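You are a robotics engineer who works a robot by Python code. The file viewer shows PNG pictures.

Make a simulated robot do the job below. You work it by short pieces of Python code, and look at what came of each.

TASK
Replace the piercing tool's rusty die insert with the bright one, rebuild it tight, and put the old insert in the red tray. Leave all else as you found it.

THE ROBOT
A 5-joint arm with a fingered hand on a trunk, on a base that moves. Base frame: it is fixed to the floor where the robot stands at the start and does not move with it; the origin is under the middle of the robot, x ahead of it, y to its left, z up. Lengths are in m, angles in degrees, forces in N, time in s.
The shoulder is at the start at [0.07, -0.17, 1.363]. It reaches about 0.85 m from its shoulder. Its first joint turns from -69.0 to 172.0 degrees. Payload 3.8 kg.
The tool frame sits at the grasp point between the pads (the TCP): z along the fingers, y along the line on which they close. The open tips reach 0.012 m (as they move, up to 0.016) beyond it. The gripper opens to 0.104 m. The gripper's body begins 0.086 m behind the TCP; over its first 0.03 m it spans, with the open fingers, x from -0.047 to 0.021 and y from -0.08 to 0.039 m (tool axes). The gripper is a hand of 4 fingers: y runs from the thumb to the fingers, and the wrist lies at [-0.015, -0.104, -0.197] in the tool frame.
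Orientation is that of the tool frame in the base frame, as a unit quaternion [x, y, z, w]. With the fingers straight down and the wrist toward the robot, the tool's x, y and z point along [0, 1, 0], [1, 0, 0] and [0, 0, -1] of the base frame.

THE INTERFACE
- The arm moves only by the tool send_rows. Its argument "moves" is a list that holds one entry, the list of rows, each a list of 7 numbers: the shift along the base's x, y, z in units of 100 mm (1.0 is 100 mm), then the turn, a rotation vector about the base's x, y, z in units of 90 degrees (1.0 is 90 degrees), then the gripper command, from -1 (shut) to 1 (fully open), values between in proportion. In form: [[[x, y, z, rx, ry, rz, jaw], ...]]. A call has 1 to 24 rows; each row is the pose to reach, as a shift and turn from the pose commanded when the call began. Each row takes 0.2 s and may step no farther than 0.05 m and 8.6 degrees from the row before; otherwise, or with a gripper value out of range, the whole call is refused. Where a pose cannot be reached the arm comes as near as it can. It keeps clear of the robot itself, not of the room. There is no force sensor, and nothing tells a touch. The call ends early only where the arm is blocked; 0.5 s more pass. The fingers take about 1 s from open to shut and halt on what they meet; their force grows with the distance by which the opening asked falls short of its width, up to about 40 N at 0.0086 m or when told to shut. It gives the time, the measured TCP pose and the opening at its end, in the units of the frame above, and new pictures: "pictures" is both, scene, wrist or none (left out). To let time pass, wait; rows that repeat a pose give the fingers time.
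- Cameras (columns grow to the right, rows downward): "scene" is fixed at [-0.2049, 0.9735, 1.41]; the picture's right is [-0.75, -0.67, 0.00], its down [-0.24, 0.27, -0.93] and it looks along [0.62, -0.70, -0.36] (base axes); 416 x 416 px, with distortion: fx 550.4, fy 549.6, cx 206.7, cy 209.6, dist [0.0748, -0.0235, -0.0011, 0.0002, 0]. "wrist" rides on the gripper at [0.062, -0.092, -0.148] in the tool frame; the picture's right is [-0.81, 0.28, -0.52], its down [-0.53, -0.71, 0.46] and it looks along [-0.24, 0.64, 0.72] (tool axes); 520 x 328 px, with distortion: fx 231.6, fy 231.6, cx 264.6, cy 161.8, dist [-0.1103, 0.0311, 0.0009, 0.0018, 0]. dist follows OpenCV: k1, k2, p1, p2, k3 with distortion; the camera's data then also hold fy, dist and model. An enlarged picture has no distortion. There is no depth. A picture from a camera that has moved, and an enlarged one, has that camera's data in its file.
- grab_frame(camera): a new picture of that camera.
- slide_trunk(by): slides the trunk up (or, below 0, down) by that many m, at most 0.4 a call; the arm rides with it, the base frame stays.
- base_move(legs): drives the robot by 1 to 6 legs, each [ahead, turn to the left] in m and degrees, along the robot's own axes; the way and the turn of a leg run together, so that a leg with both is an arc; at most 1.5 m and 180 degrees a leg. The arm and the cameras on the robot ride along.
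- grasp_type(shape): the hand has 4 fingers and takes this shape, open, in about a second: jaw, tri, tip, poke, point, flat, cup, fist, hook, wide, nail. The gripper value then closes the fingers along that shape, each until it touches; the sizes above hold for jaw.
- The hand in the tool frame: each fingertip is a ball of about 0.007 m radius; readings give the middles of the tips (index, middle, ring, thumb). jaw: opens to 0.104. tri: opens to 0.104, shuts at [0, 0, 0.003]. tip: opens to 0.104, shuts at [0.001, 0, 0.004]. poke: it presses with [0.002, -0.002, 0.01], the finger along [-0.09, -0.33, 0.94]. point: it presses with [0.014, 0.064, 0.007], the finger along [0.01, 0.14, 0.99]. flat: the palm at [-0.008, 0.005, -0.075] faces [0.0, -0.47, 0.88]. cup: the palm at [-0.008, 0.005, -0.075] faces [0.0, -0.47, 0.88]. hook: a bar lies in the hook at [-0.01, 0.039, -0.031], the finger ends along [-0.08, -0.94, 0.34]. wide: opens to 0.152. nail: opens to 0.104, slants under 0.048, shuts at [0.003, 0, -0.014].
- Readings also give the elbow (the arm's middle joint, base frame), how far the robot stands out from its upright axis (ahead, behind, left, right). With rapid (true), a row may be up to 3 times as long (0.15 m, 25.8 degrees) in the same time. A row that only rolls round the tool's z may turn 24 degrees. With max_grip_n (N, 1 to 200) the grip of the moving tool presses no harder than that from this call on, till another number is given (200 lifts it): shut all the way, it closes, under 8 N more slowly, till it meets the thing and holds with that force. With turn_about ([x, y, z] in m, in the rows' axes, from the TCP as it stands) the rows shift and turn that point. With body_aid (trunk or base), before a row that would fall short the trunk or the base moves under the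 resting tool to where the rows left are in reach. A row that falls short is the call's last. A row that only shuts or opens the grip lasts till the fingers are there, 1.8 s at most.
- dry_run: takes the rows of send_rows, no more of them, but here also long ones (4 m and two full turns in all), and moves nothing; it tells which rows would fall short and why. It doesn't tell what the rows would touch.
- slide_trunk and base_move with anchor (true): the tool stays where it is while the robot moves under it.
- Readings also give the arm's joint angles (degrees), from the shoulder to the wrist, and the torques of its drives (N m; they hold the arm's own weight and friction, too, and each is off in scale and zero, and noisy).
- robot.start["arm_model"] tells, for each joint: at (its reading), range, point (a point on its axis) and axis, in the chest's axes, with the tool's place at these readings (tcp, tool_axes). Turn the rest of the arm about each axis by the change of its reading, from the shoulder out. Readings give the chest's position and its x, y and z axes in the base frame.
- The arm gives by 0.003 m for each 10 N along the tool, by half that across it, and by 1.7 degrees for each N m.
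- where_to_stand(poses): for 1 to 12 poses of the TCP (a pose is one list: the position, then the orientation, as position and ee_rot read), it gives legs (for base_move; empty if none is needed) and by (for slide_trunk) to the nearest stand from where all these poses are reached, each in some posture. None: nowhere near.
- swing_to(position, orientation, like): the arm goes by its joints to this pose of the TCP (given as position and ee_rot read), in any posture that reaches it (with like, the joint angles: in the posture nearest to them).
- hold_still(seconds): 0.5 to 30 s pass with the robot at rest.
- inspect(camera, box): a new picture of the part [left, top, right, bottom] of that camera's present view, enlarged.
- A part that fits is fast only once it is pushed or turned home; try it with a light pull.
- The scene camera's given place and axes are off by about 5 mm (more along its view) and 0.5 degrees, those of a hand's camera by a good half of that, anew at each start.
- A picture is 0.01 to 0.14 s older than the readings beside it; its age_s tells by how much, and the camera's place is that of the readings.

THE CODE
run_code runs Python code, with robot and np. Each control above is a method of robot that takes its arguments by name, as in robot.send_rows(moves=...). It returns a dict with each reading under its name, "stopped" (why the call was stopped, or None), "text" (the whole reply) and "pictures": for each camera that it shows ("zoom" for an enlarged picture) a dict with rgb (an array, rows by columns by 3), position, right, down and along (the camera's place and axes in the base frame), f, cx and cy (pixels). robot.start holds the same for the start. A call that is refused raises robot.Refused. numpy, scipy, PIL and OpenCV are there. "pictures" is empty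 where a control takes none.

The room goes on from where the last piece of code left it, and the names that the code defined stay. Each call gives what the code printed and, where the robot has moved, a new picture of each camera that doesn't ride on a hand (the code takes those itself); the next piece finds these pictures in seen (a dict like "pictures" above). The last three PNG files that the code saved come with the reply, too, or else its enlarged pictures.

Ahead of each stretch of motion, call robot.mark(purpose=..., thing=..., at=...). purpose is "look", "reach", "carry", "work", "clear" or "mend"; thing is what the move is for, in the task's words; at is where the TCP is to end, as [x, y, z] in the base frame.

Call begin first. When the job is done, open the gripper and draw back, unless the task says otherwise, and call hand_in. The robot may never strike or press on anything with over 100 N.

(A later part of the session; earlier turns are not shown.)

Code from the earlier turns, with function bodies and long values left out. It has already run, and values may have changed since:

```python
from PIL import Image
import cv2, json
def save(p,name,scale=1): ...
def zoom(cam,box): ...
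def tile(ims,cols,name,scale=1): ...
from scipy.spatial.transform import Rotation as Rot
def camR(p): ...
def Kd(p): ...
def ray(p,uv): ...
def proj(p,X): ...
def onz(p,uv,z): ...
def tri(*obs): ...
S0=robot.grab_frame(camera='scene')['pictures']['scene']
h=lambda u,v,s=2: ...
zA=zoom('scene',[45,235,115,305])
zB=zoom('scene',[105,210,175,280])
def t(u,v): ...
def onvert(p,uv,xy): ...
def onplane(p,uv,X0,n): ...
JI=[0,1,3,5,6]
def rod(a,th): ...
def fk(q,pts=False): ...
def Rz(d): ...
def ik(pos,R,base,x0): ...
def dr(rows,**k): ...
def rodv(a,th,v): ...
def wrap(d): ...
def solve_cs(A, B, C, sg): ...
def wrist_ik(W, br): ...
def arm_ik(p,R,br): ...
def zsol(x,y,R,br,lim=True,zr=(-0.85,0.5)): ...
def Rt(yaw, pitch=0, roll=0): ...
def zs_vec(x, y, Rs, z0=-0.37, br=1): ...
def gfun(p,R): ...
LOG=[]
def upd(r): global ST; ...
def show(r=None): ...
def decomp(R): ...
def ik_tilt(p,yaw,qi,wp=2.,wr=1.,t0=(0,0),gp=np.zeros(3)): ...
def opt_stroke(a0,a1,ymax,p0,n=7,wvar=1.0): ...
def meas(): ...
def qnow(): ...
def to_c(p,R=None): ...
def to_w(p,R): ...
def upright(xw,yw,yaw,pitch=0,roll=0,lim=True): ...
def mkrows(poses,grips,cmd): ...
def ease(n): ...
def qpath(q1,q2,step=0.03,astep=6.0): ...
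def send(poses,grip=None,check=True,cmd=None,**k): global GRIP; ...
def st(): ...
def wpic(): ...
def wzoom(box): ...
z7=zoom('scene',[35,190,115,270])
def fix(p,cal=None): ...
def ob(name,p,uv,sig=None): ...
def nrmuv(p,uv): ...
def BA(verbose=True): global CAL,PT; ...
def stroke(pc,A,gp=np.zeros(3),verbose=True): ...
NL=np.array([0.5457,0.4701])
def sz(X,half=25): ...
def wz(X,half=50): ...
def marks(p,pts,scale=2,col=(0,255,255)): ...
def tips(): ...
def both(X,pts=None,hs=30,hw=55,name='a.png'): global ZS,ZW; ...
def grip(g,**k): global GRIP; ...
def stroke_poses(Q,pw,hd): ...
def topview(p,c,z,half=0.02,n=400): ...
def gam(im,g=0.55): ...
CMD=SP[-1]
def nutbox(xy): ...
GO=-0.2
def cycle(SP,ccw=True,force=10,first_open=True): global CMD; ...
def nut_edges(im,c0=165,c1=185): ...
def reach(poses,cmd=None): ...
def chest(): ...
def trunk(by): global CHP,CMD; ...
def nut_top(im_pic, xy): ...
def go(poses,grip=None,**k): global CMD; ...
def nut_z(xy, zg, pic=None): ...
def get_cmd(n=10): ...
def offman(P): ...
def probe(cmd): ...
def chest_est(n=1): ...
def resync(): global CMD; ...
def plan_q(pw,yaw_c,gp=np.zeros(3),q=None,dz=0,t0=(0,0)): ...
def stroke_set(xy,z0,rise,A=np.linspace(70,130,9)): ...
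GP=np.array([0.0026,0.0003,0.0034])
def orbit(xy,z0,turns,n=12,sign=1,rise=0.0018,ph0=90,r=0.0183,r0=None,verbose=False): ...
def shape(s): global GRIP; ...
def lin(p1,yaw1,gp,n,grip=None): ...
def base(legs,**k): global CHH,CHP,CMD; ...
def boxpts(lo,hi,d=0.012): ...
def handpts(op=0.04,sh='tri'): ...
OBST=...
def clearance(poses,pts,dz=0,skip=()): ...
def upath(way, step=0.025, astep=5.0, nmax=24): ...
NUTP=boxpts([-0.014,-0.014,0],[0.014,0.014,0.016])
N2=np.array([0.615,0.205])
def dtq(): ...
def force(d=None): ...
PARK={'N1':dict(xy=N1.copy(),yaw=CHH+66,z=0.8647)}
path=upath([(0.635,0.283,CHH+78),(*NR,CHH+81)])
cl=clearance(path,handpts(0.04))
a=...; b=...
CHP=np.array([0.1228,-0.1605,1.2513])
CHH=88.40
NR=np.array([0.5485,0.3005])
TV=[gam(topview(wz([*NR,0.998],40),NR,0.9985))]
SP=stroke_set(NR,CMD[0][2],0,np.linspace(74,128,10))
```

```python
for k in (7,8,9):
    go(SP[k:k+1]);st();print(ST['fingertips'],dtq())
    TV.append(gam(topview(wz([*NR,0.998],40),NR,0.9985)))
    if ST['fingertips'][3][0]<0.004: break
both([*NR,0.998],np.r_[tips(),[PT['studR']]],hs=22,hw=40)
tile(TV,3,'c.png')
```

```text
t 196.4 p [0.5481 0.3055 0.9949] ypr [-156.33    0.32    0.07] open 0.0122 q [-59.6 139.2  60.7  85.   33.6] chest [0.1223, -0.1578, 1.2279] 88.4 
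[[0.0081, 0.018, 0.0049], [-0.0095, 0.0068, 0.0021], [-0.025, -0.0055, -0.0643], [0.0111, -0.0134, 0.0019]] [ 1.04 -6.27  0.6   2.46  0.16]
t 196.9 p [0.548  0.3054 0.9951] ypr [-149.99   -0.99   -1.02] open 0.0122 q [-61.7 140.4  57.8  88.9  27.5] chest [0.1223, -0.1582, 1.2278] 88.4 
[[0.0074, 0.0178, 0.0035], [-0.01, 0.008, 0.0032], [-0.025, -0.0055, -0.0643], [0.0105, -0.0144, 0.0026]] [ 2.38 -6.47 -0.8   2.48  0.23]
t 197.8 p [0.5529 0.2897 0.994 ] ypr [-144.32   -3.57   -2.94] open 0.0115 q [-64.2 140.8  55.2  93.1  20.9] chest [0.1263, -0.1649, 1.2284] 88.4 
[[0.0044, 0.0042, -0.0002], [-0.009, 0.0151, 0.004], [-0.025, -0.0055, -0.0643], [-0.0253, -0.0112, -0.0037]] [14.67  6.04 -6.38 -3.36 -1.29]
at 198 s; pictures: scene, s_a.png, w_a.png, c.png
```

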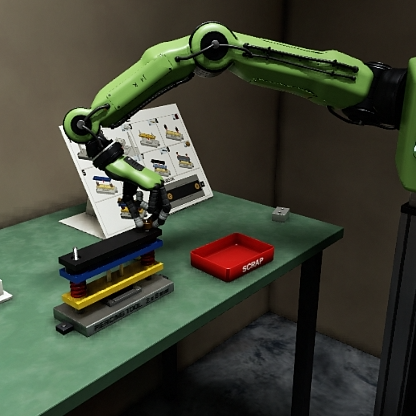

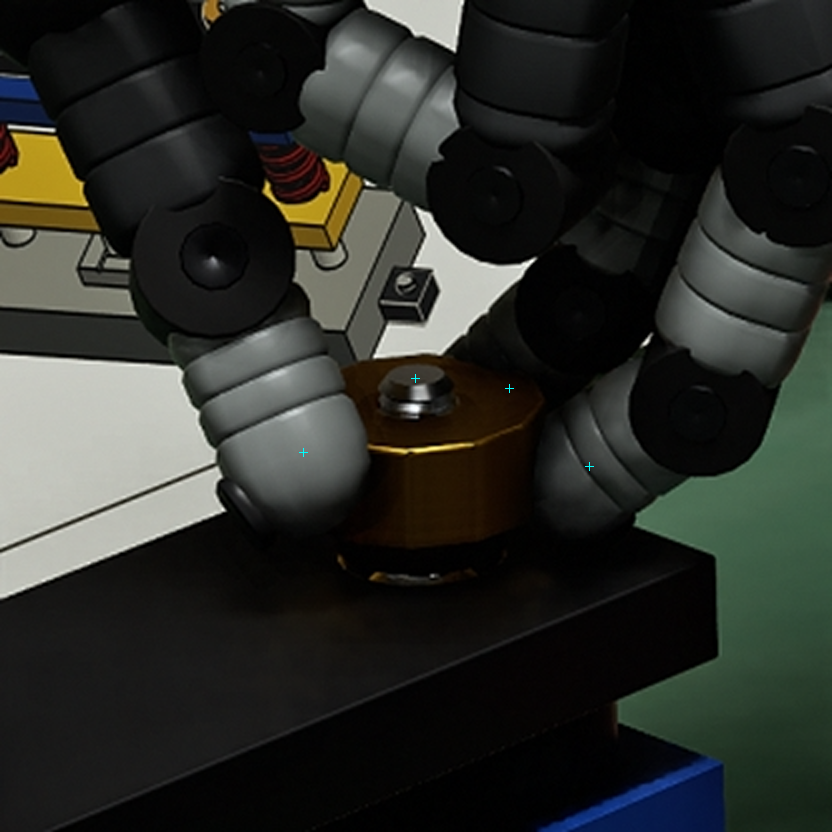

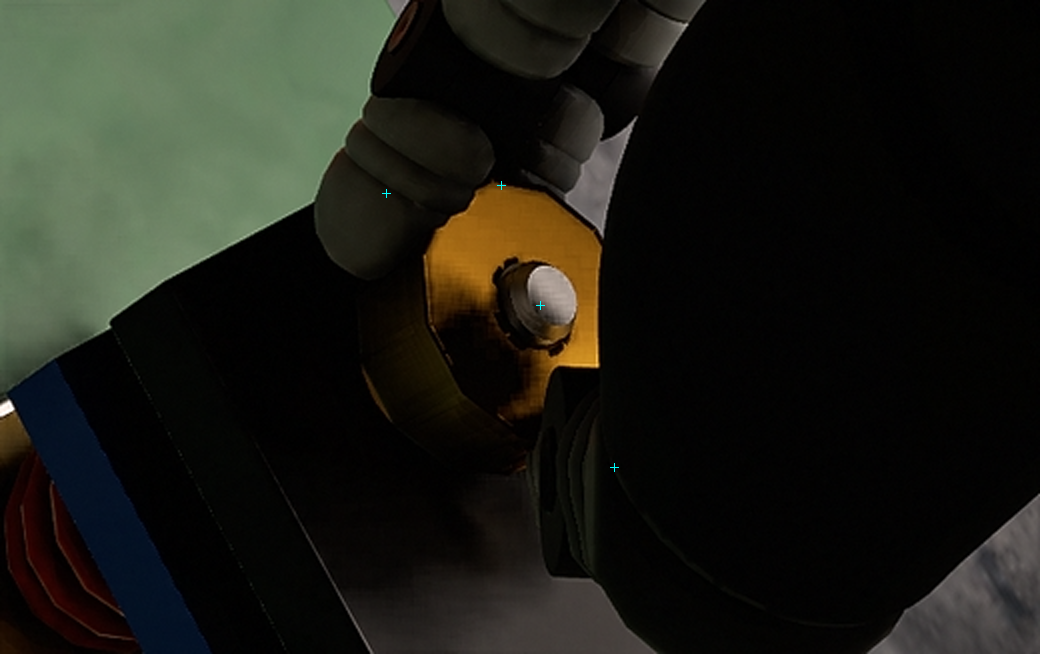

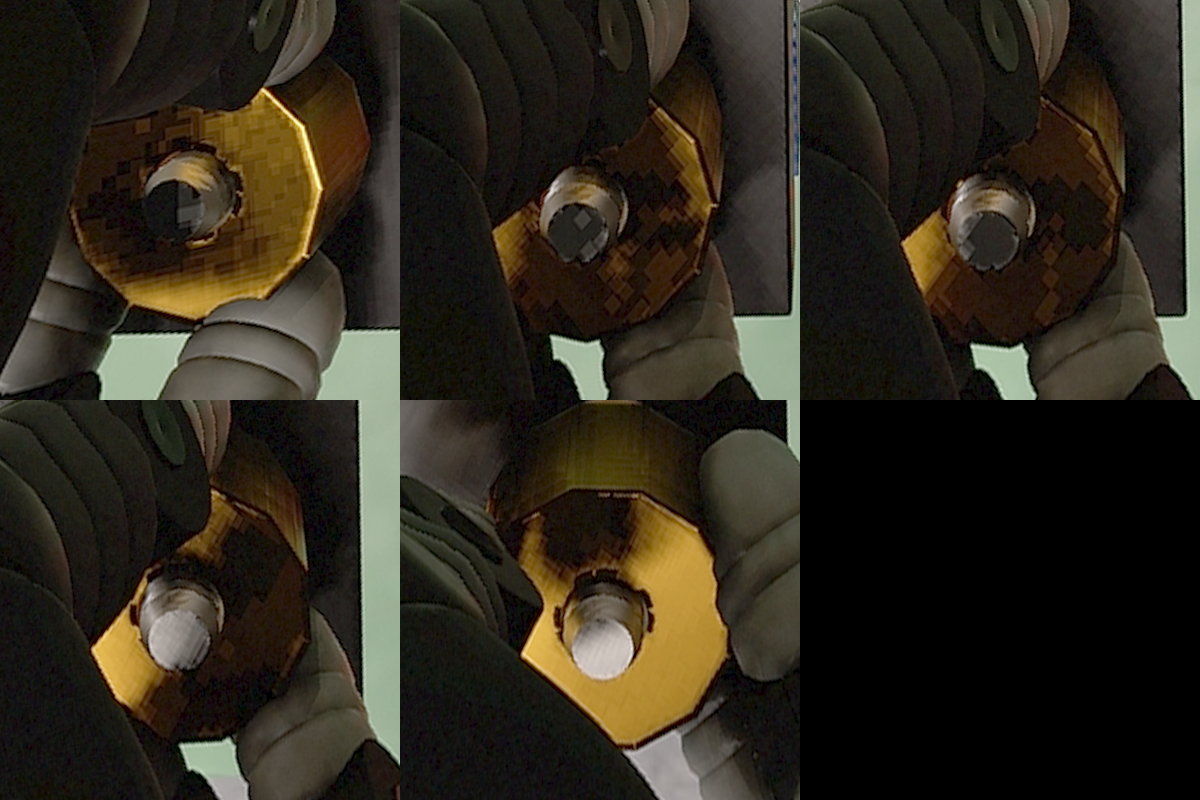

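```python
robot.mark(purpose='work',thing='spin right brass nut off with a fingertip',at=[NR[0],NR[1]+0.02,1.0])
grip(GO,max_grip_n=10);st()
ZN,_=nut_z(NR,0.999);print(ZN)
ZN=0.9988
zb=ZN-0.0058
trunk(0.024)
UP=0.038;YC=85
go(lin([NR[0],NR[1]+0.023,zb+UP],YC,GP,7));shape('poke');trunk(-UP);st();print(to_c(CMD[0]),tips()[0]-[*NR,0]);tq0=np.array(ST['joint torques'])
o=orbit(NR,zb,2,n=12,r=0.0162,r0=0.023,rise=0.0011,verbose=True)
go(o);z_,p_=nut_z(NR,ZN+0.002);print(z_,ST['fingertips'][0],tips()[0]-[*NR,0],dtq())
both([*NR,1.0],np.r_[tips(),[[*NR,z_]]],hs=24,hw=45)
```

```text
t 199.5 p [0.5487 0.3008 0.9979] ypr [-143.83   -2.63   -2.91] open 0.0416 q [-63.7 141.3  55.   92.8  21.1] chest [0.1227, -0.1614, 1.2289] 88.4 
0.9942999999999994
t 204.9 p [0.549  0.327  0.9988] ypr [173.23   3.36  -6.37] open 0.0 q [-46.2 131.   74.8  61.3  57.2] chest [0.1223, -0.161, 1.2136] 88.4 
[ 0.4979 -0.4123 -0.2171] [-0.0003  0.0254  0.9963]
[(np.float64(2.3), np.float64(-4.7)), (np.float64(1.0), np.float64(-2.3)), (np.float64(0.0), np.float64(-0.1)), (np.float64(-0.9), np.float64(2.2)), (np.float64(-1.6), np.float64(3.7)), (np.float64(-1.7), np.float64(4.0)), (np.float64(-1.4), np.float64(3.2)), (np.float64(-0.6), np.float64(1.4)), (np.float64(0.4), np.float64(-0.8)), (np.float64(1.4), np.float64(-2.8)), (np.float64(2.0), np.float64(-4.1)), (np.float64(2.2), np.float64(-4.5))]
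0.9943999999999995 [0.0035, -0.0033, 0.0014] [0.0054 0.0166 0.9988] [0.58 0.02 1.85 0.78 0.15]
at 210 s; pictures: scene, s_a.png, w_a.png
```

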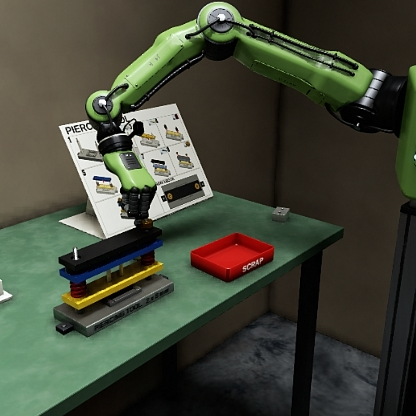

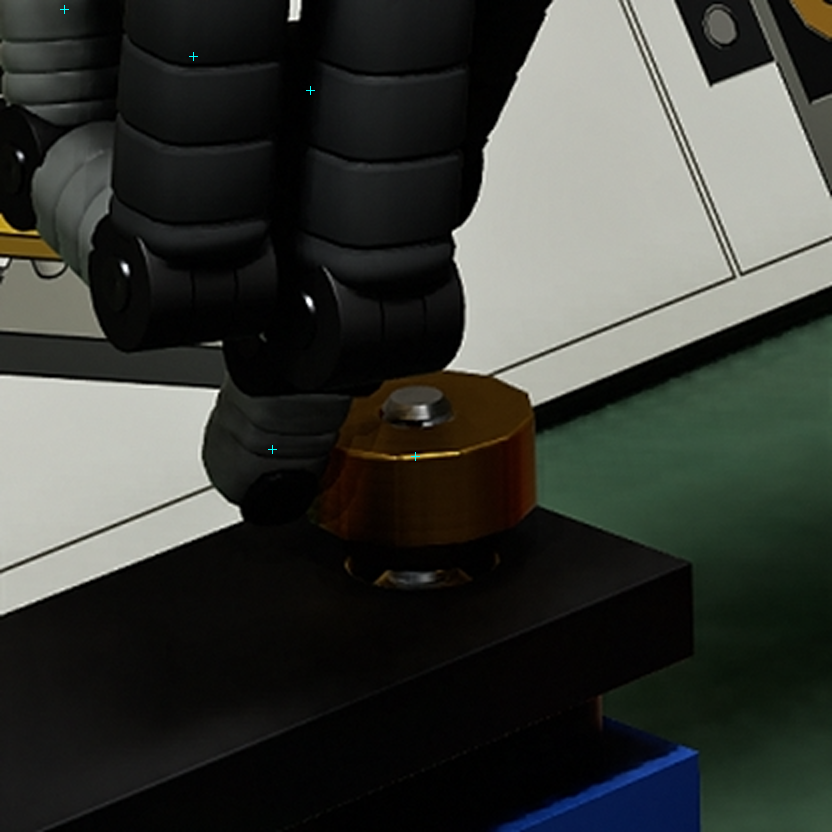

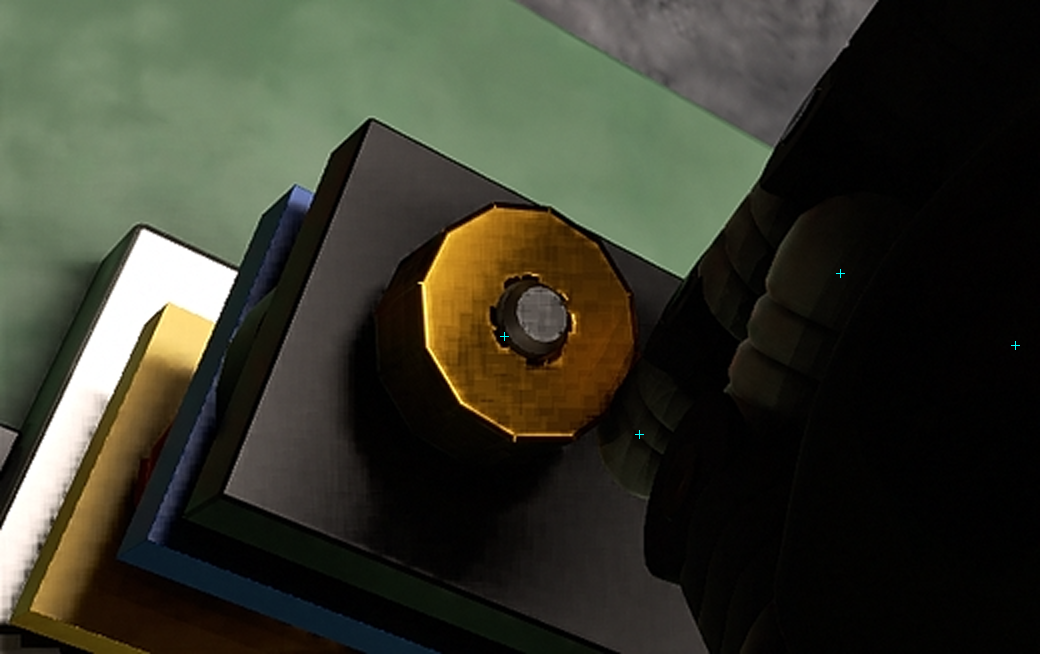

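```python
def nut_z(xy,zg,pic=None,angs=(-22,20)):
    uv=proj(fix(S0),[*xy,zg-0.004]);box=[int(round(v)) for v in (uv[0]-20,uv[1]-20,uv[0]+20,uv[1]+20)]
    p=pic or zoom('scene',box);f=fix(p)
    d=f['position'][:2]-np.array(xy);d/=np.linalg.norm(d);zz=np.arange(zg-0.005,zg+0.005,0.0001);prof=[]
    for ang in np.radians(np.arange(angs[0],angs[1],2.)):
        e=np.array([d[0]*np.cos(ang)-d[1]*np.sin(ang),d[0]*np.sin(ang)+d[1]*np.cos(ang)])*0.0132
        uvs=proj(f,np.c_[np.full_like(zz,xy[0]+e[0]),np.full_like(zz,xy[1]+e[1]),zz]).astype(np.float32)
        prof.append(cv2.remap(np.ascontiguousarray(p['rgb']),uvs[None,:,0],uvs[None,:,1],cv2.INTER_LINEAR)[0].astype(float))
    pr=np.mean(prof,0);y=np.convolve(pr[:,0]+pr[:,1]-pr[:,2],np.ones(5)/5,'same')
    return round(float(zz[np.argmax(y)]),4),p
print('tight L',nut_z(NL,0.9987,zA)[0],nut_z(NL,0.9987,z7)[0],'tight R',nut_z(NR,0.9987,zB)[0],nut_z(NR,0.9987,b)[0],'now',nut_z(NR,1.0)[0])
st();print(CMD[0],CMD[0]+CMD[1]@GP)
```

```text
tight L 0.999 0.999 tight R 0.9985 0.9984 now 0.9997
t 210.2 p [0.551  0.3209 1.0003] ypr [173.18   2.24  -4.6 ] open 0.0 q [-46.5 130.8  73.5  64.2  58. ] chest [0.1228, -0.1607, 1.2136] 88.4 
[0.5489 0.319  0.9988] [0.5485 0.3167 0.9952]
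at 210 s; pictures: 529_zoom.png
```

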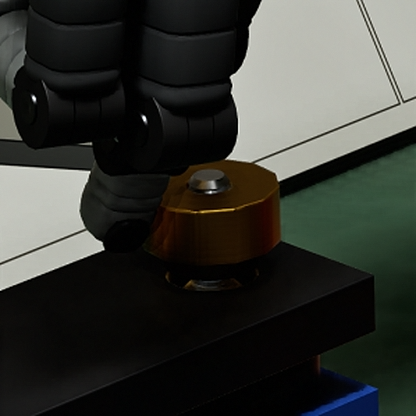

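```python
ZN=0.9997;ims=[]
for it in range(4):
    zb=ZN-0.0075
    turns=2 if ZN<1.0022 else 1
    if go(orbit(NR,zb,turns,n=12,r=0.0164,rise=0.0009)) is None: break
    z_,p_=nut_z(NR,ZN+0.0015);ims.append(gam(p_['rgb'],0.7));print(ST['time'],z_,ST['fingertips'][0],tips()[0]-[*NR,0],dtq())
    d=z_-ZN;ZN=z_
    if d<0.0003 or ZN>1.0039: break
tile(ims[-3:],3,'a.png',1.5)
```

```text
215.5 1.0016 [0.0035, -0.0033, 0.0014] [0.0032 0.0165 0.9973] [ 0.66 -0.01  2.51  1.1   0.2 ]
220.8 1.0032 [0.0035, -0.0012, 0.0014] [0.0013 0.0168 1.0001] [0.15 0.68 1.9  0.76 0.24]
223.9 1.0034 [0.0014, 0.0042, 0.0037] [-0.0014  0.0193  0.9972] [1.48 0.79 0.46 0.22 0.14]
at 224 s; pictures: scene, a.png
```

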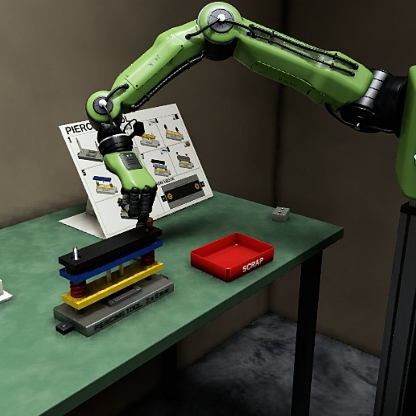

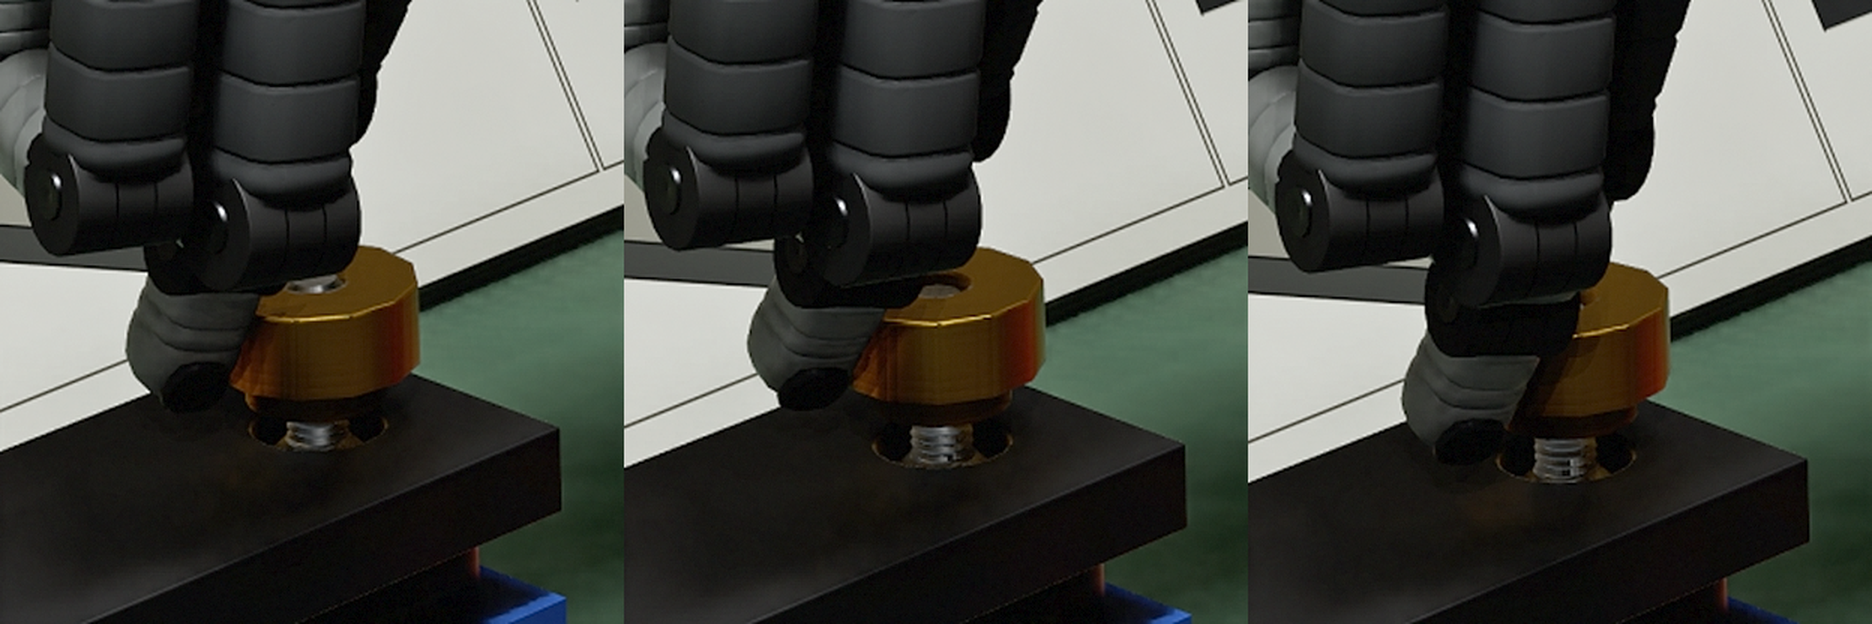

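```python
robot.mark(purpose='reach',thing='right brass nut',at=[*NR,1.003])
cur=CMD[0]+CMD[1]@GP
go(lin(cur+[0,0.005,0.004],YC,GP,1));trunk(0.03);shape('tri')
ZN=nut_z(NR,1.004)[0];print(ZN)
p,R,q=upright(*NR,CHH+84);print(p)
go(qpath(qnow(),q,step=0.012),grip=GO);st()
trunk(1.0025-CMD[0][2]);st()
robot.mark(purpose='work',thing='lift right brass nut off its stud',at=[*NR,1.03])
grip(-1,max_grip_n=10);st();tq0=np.array(ST['joint torques'])
trunk(0.004);st();print(CMD[0],force(),ST['fingertips'])
both([*NR,1.0],np.r_[tips(),[[*NR,1.0074]]],hs=24,hw=45)
```

```text
1.0085
[0.5485 0.3005 1.0199]
t 228.2 p [0.5486 0.3023 1.0212] ypr [172.13   0.06  -0.25] open 0.0408 q [-47.8 129.3  73.3  67.   59.8] chest [0.1224, -0.1616, 1.2432] 88.4 
t 229.2 p [0.5486 0.3014 1.0043] ypr [172.13   0.23  -0.26] open 0.0409 q [-47.8 129.4  73.4  67.   59.8] chest [0.1222, -0.1615, 1.2265] 88.4 
t 230.6 p [0.5473 0.3017 1.0045] ypr [172.13   0.23  -0.26] open 0.0159 q [-47.8 129.3  73.4  67.   59.8] chest [0.1224, -0.1614, 1.2265] 88.4 
t 231.4 p [0.549  0.3014 1.0067] ypr [172.13   0.15  -0.17] open 0.0158 q [-47.8 129.3  73.4  67.   59.8] chest [0.1229, -0.1608, 1.2302] 88.4 
[0.5484 0.3005 1.0065] [ 1.9 -0.6 -1.9] [[0.0088, 0.0157, 0.0047], [-0.0094, 0.0143, 0.0034], [-0.0251, -0.005, -0.0647], [-0.0011, -0.0179, 0.0029]]
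at 231 s; pictures: scene, s_a.png, w_a.png
```

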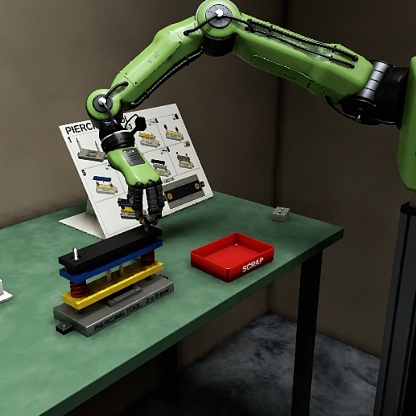

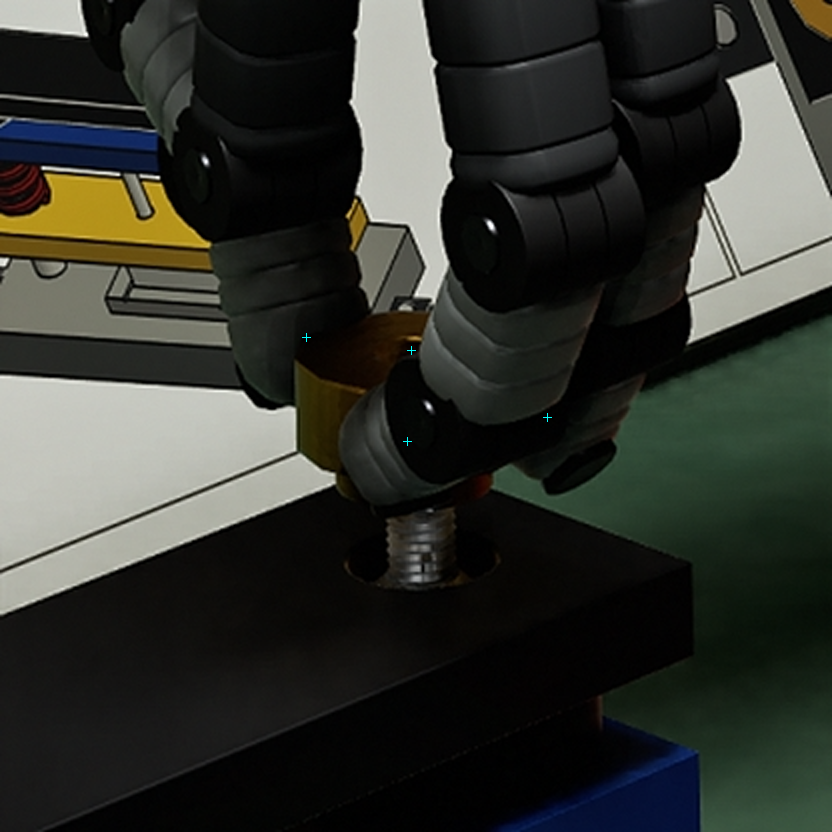

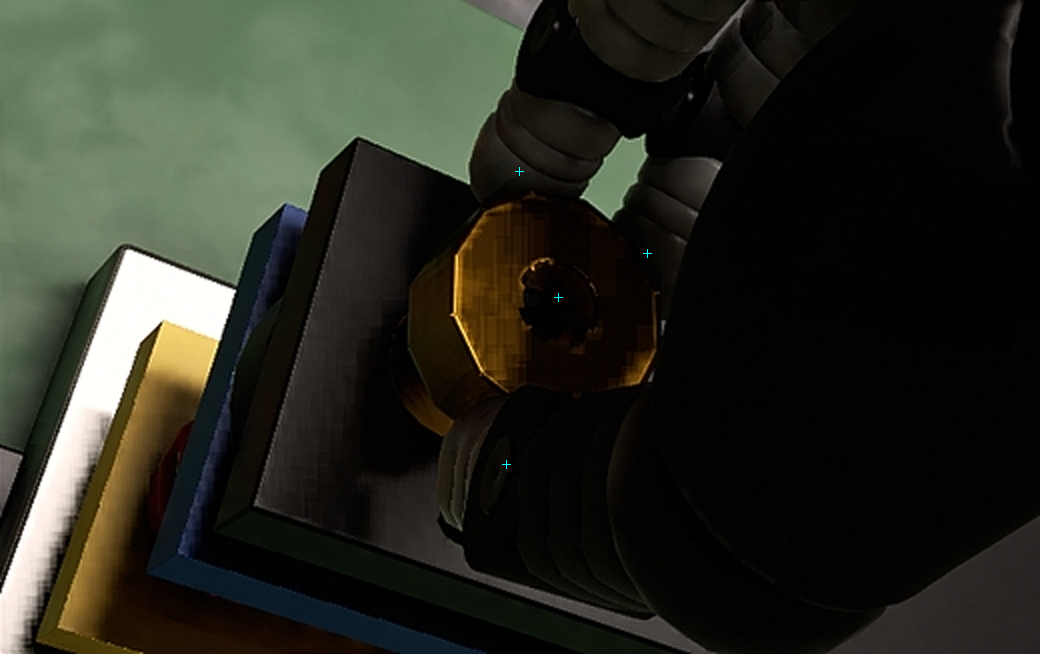

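```python
robot.mark(purpose='carry',thing='right brass nut to the table behind the tool',at=[*N2,0.865])
trunk(0.034);st()
OBST['studR']=([0.542,0.294,0.85],[0.555,0.307,1.003]);OBST['N1']=([0.656,0.211,0.85],[0.685,0.24,0.867])
N2=np.array([0.615,0.195])
pts=np.r_[handpts(0.02),NUTP]
path=upath([(0.60,0.28,CHH+76),(0.622,0.245,CHH+68),(*N2,CHH+60)])
print([np.round(a[0],3) for a in path]);cl=clearance(path,pts);dzf=0.8647-path[-1][0][2];c2=clearance(path[-1:],handpts(0.04),dzf);print(cl,c2,reach(path))
```

```text
t 232.5 p [0.5472 0.3013 1.0404] ypr [172.13   0.15  -0.17] open 0.0159 q [-47.9 129.3  73.5  66.9  59.7] chest [0.1236, -0.1599, 1.266] 88.4 
[array([0.56 , 0.298, 1.033]), array([0.577, 0.292, 1.023]), array([0.594, 0.284, 1.008]), array([0.608, 0.273, 0.988]), array([0.617, 0.259, 0.965]), array([0.622, 0.245, 0.942]), array([0.623, 0.23 , 0.92 ]), array([0.621, 0.216, 0.9  ]), array([0.618, 0.204, 0.884]), array([0.615, 0.195, 0.873])]
((0.0045, 'stack', 4), np.float64(0.0074)) ((0.0027, 'base', 0), np.float64(0.0037)) every row is in reach
at 232 s; pictures: scene
```

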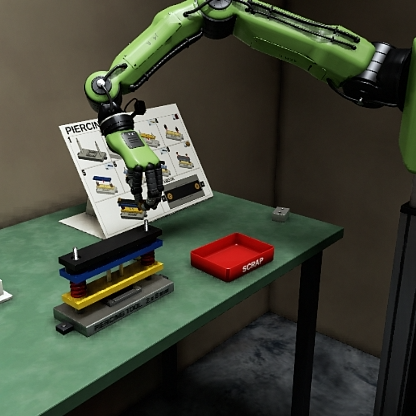

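```python
N2=np.array([0.666,0.172])
path=upath([(0.625,0.287,CHH+76),(0.66,0.235,CHH+68),(*N2,CHH+60)])
print([np.round(a[0],3) for a in path]);cl=clearance(path,pts);dzf=0.8647-path[-1][0][2];c2=clearance(path[-1:],handpts(0.04),dzf);print(cl,c2,reach(path))
def lower_to(z,first=0.001,step=0.001,thr=2.5,maxn=4):
    global tq0
    tq0=np.array(ST['joint torques'])
    trunk(z-CMD[0][2]);f=force();print('z',CMD[0][2].round(4),ST['position'],f)
    for k in range(maxn):
        if f[2]>thr: break
        trunk(-step);f=force();print('z',CMD[0][2].round(4),ST['position'],f)
if cl[0][0]>0.01 and cl[1]>0.004 and c2[0][0]>0.004:
    go(path);st();lower_to(0.8635)
    PARK['N2']=dict(xy=N2.copy(),yaw=CHH+60,z=0.8647)
    robot.mark(purpose='clear',thing='right brass nut',at=[*N2,0.92])
    grip(GO);st();PARK['N2']['img']=wz([*N2,0.865],55);PARK['N2']['meas']=meas()
    Image.fromarray(marks(PARK['N2']['img'],[[*N2,0.866],[*PARK['N1']['xy'],0.866]])).save('a.png')
```

```text
[array([0.563, 0.3  , 1.043]), array([0.582, 0.3  , 1.048]), array([0.605, 0.296, 1.052]), array([0.627, 0.286, 1.04 ]), array([0.64 , 0.273, 1.018]), array([0.65 , 0.258, 0.994]), array([0.657, 0.243, 0.97 ]), array([0.662, 0.226, 0.947]), array([0.665, 0.21 , 0.925]), array([0.666, 0.195, 0.907]), array([0.666, 0.182, 0.892]), array([0.666, 0.172, 0.881])]
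((0.0086, 'N1', 11), np.float64(0.0151)) ((0.008, 'N1', 0), np.float64(0.0037)) every row is in reach
at 232 s; pictures: scene
```

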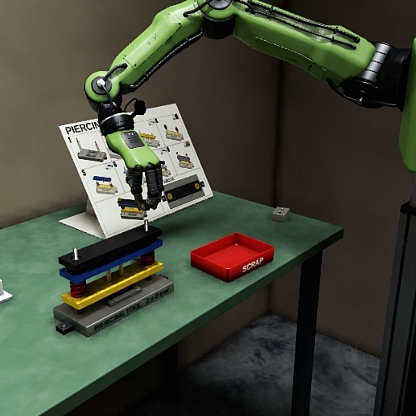

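```python
go(path);st();lower_to(0.8635)
PARK['N2']=dict(xy=N2.copy(),yaw=CHH+60,z=0.8647)
robot.mark(purpose='clear',thing='right brass nut',at=[*N2,0.92])
grip(GO);st();PARK['N2']['img']=wz([*N2,0.865],55);PARK['N2']['meas']=meas()
Image.fromarray(marks(PARK['N2']['img'],[[*N2,0.866],[*PARK['N1']['xy'],0.866]])).save('a.png')
OBST['N2']=([0.652,0.158,0.85],[0.681,0.187,0.867])
```

```text
t 235.3 p [0.6675 0.1718 0.8808] ypr [148.25  -0.04  -0.16] open 0.0159 q [-60.4 104.   67.4  54.9  52.4] chest [0.1235, -0.1603, 1.266] 88.4 
z 0.8635 [0.6664, 0.1727, 0.8648] [-0.  -2.4  7.9]
t 237.9 p [0.6659 0.1727 0.8642] ypr [148.31   0.11  -0.2 ] open 0.0396 q [-60.5 104.1  67.3  55.   52.4] chest [0.1232, -0.1606, 1.2465] 88.4
at 238 s; pictures: scene, a.png
```

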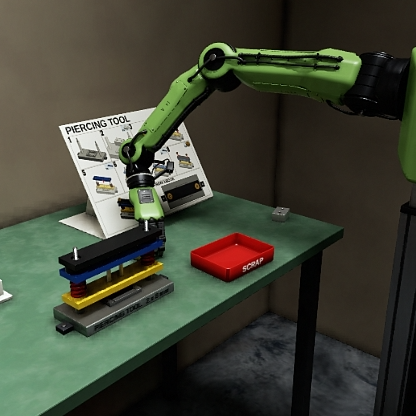

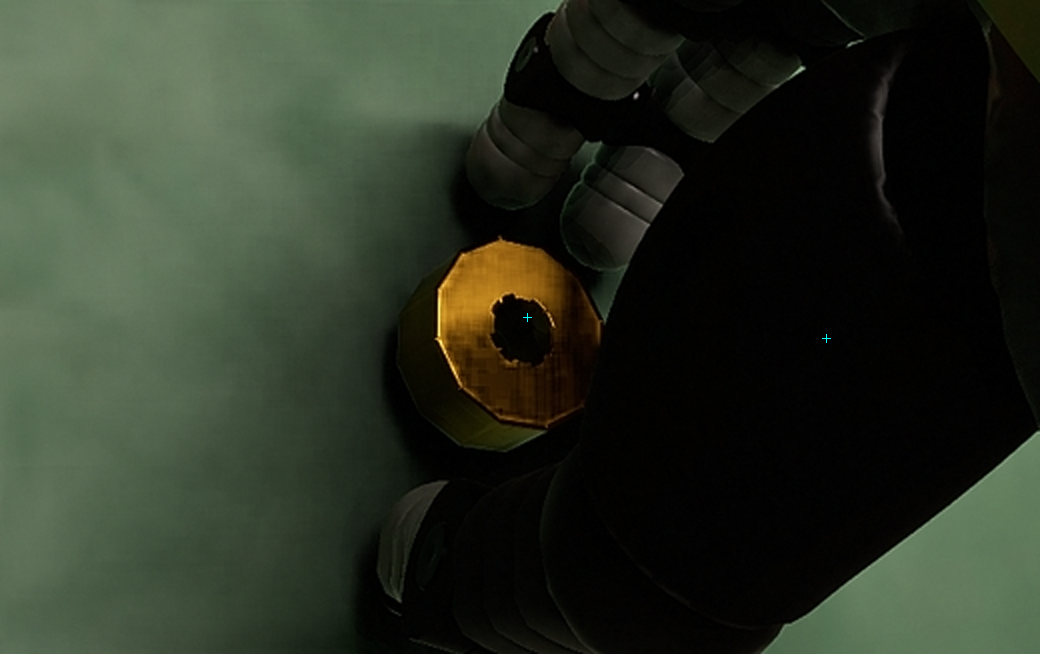

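```python
TC=(NL+NR)/2;TYAW=np.degrees(np.arctan2(*(NL-NR)[::-1]))+90;print(TC,TYAW)
robot.mark(purpose='reach',thing='black top plate',at=[*TC,0.98])
trunk(0.075)
fw=Rz(CHH)[:2,0];D=0.112
tg=TC-fw*D
path=upath([(0.625,0.235,CHH+76),(*tg,TYAW)])
print([np.round(a[0],3) for a in path]);cl=clearance(path,handpts(0.07));print(cl,reach(path))
if cl[0][0]>0.012:
    go(path,grip=np.linspace(GO,0.45,len(path)).tolist());st()
    base([[D,0]]);st();resync()
    W=wpic();Image.fromarray(marks(W,[PT['studL'],PT['studR'],[*TC,0.982]])).save('a.png')
```

```text
[0.5471 0.3853] 180.94583496172913
[array([0.66 , 0.184, 0.949]), array([0.652, 0.2  , 0.964]), array([0.64 , 0.218, 0.982]), array([0.624, 0.236, 1.   ]), array([0.602, 0.251, 1.014]), array([0.579, 0.262, 1.024]), array([0.558, 0.269, 1.033]), array([0.544, 0.273, 1.04 ])]
((0.0117, 'stack', 3), np.float64(0.0876)) every row is in reach
at 239 s; pictures: scene
```

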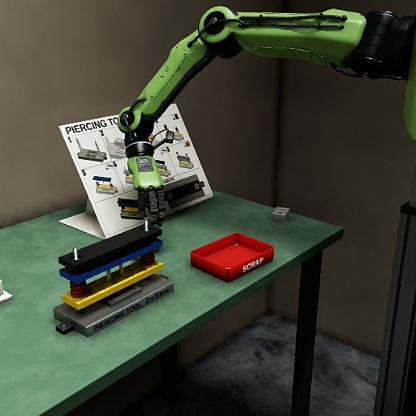

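```python
go(path,grip=np.linspace(GO,0.45,len(path)).tolist());st()
base([[D,0]]);st();resync()
W=wpic();Image.fromarray(marks(W,[PT['studL'],PT['studR'],[*TC,0.982]])).save('a.png')
```

```text
t 241.5 p [0.5444 0.2724 1.0395] ypr [-179.35    0.08    0.08] open 0.0774 q [-55.  128.7  75.7  64.3  48.6] chest [0.1218, -0.1613, 1.3229] 88.4 
base [ 0.1257 -0.0486 88.2   ] chest [ 0.126  -0.0484  1.3223] est [ 0.1256 -0.0474  1.3238] CHP [ 0.1261 -0.0481  1.3217] 88.48
t 242.8 p [0.545  0.3871 1.0407] ypr [-179.35    0.08   -0.08] open 0.0774 q [-54.9 128.7  75.8  64.3  48.6] chest [0.126, -0.0484, 1.3223] 88.48 
resync: dp [-0.0011 -0.0001 -0.0015] drot [-0.06 -0.2  -0.37] off [ 0.0007 -0.0003] chest est-CHP [-0.0005  0.0007  0.002 ] [-0.0001 -0.0003  0.0006]
at 243 s; pictures: scene, a.png
```

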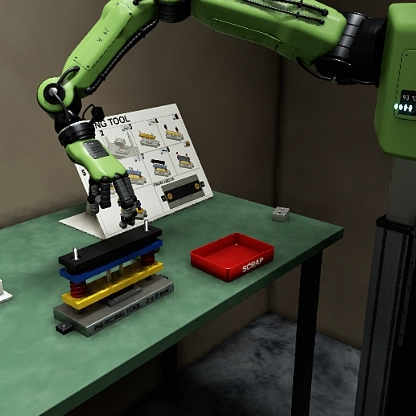

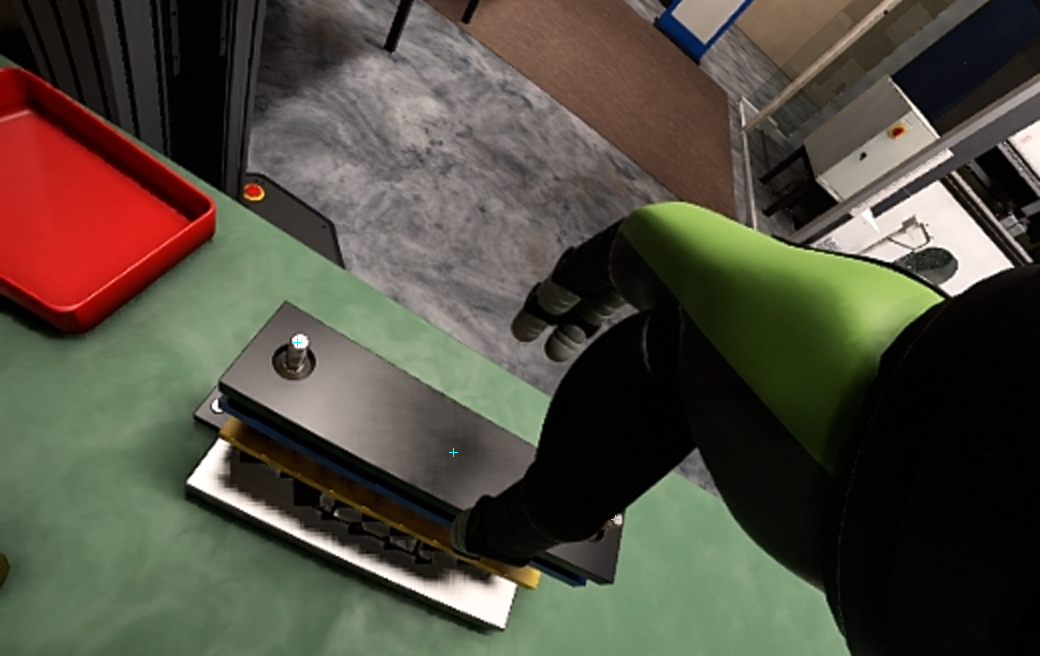

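```python
CHP=CHP+[0,0.0003,0.001];CMD=(CMD[0]+[0,0.0003,0.001],CMD[1]);CHH=88.42
def goto_up(xy,yaw,grip=None,step=0.012,**k):
    p,R,q=upright(xy[0],xy[1],yaw)
    n=int(max(1,np.ceil(np.linalg.norm(p-CMD[0])/step)))
    if n==1: return go([(p,R)],grip=grip,**k)
    return go(upath([(xy[0],xy[1],yaw)],step=step),grip=grip,**k)
goto_up(TC,TYAW,grip=0.35);st()
trunk(0.9795-CMD[0][2]);st();print(ST['fingertips'])
robot.mark(purpose='carry',thing='black top plate off the posts',at=[*TC,1.05])
grip(-1,max_grip_n=25);st();print(ST['fingertips']);tq0=np.array(ST['joint torques'])
G_BLACK0=wpic()
trunk(0.005);st();print(CMD[0],force(),ST['fingertips'])
W=wpic();Image.fromarray(marks(W,np.r_[tips(),[PT['studL'],PT['studR']]])).save('a.png')
S=zoom('scene',[45,190,175,320]);Image.fromarray(marks(S,tips(),2.5)).save('b.png')
```

```text
t 243.7 p [0.5484 0.3869 1.037 ] ypr [-178.95   -0.33    0.32] open 0.0716 q [-55.2 128.5  75.3  65.2  48.2] chest [0.127, -0.046, 1.3216] 88.42 
t 245.0 p [0.5475 0.3865 0.9773] ypr [-179.03   -0.16    0.16] open 0.0691 q [-55.1 128.5  75.3  65.1  48.2] chest [0.1255, -0.0457, 1.2625] 88.42 
[[0.0072, 0.0418, 0.0044], [-0.0092, 0.0423, 0.0042], [-0.0248, -0.0068, -0.0562], [0.0002, -0.0432, 0.0031]]
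t 246.9 p [0.5474 0.3865 0.9785] ypr [-179.03   -0.16    0.16] open 0.0403 q [-55.2 128.5  75.3  65.   48.2] chest [0.1258, -0.0456, 1.2625] 88.42 
[[0.0087, 0.0286, 0.004], [-0.0094, 0.0293, 0.0045], [-0.0257, -0.0075, -0.0606], [0.0, -0.0283, 0.0032]]
t 247.7 p [0.5473 0.3861 0.9785] ypr [-179.03   -0.33    0.32] open 0.0381 q [-55.4 128.3  75.5  64.6  48. ] chest [0.1275, -0.0446, 1.266] 88.42 
[0.5471 0.3853 0.9845] [ -1.5   1.2 -15.8] [[0.0087, 0.0286, 0.004], [-0.0094, 0.0293, 0.0045], [-0.0245, -0.0052, -0.0641], [0.0, -0.0283, 0.0032]]
at 248 s; pictures: scene, a.png, b.png
```

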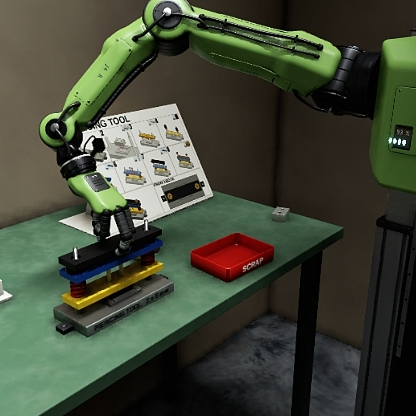

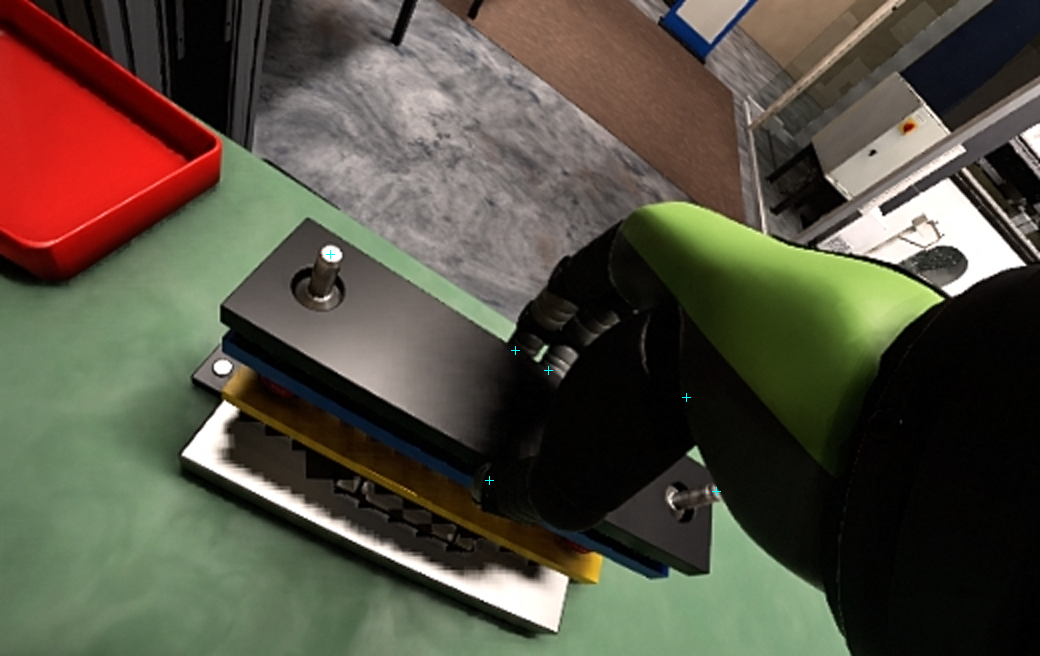

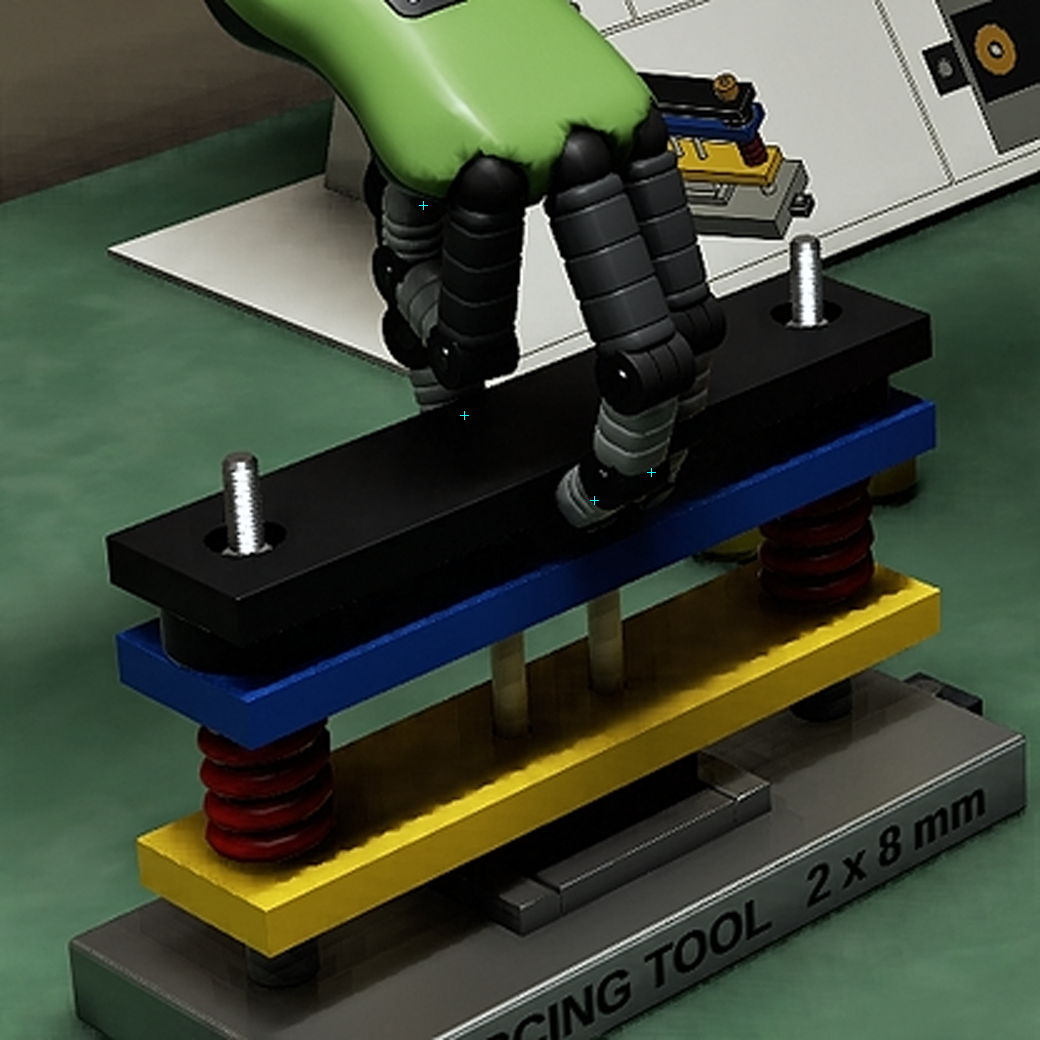

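```python
def corner_check():
    a=zoom('scene',[45,235,115,305]);b=zoom('scene',[105,210,175,280]);return a,b
a1,b1_=corner_check()
trunk(0.004);st();print(CMD[0],force(),ST['fingertips'])
a2,b2_=corner_check()
tile([gam(i['rgb'],0.6) for i in (zA,a1,a2,zB,b1_,b2_)],3,'a.png',1.4)
```

```text
t 248.3 p [0.5464 0.3869 0.9834] ypr [-179.03   -0.33    0.32] open 0.0384 q [-55.4 128.3  75.4  64.8  47.9] chest [0.1263, -0.0445, 1.2716] 88.42 
[0.5471 0.3853 0.9885] [ -2.3   1.3 -12.5] [[0.0087, 0.0286, 0.004], [-0.0094, 0.0293, 0.0045], [-0.0247, -0.0046, -0.0656], [0.0, -0.0283, 0.0032]]
at 248 s; pictures: scene, a.png
```

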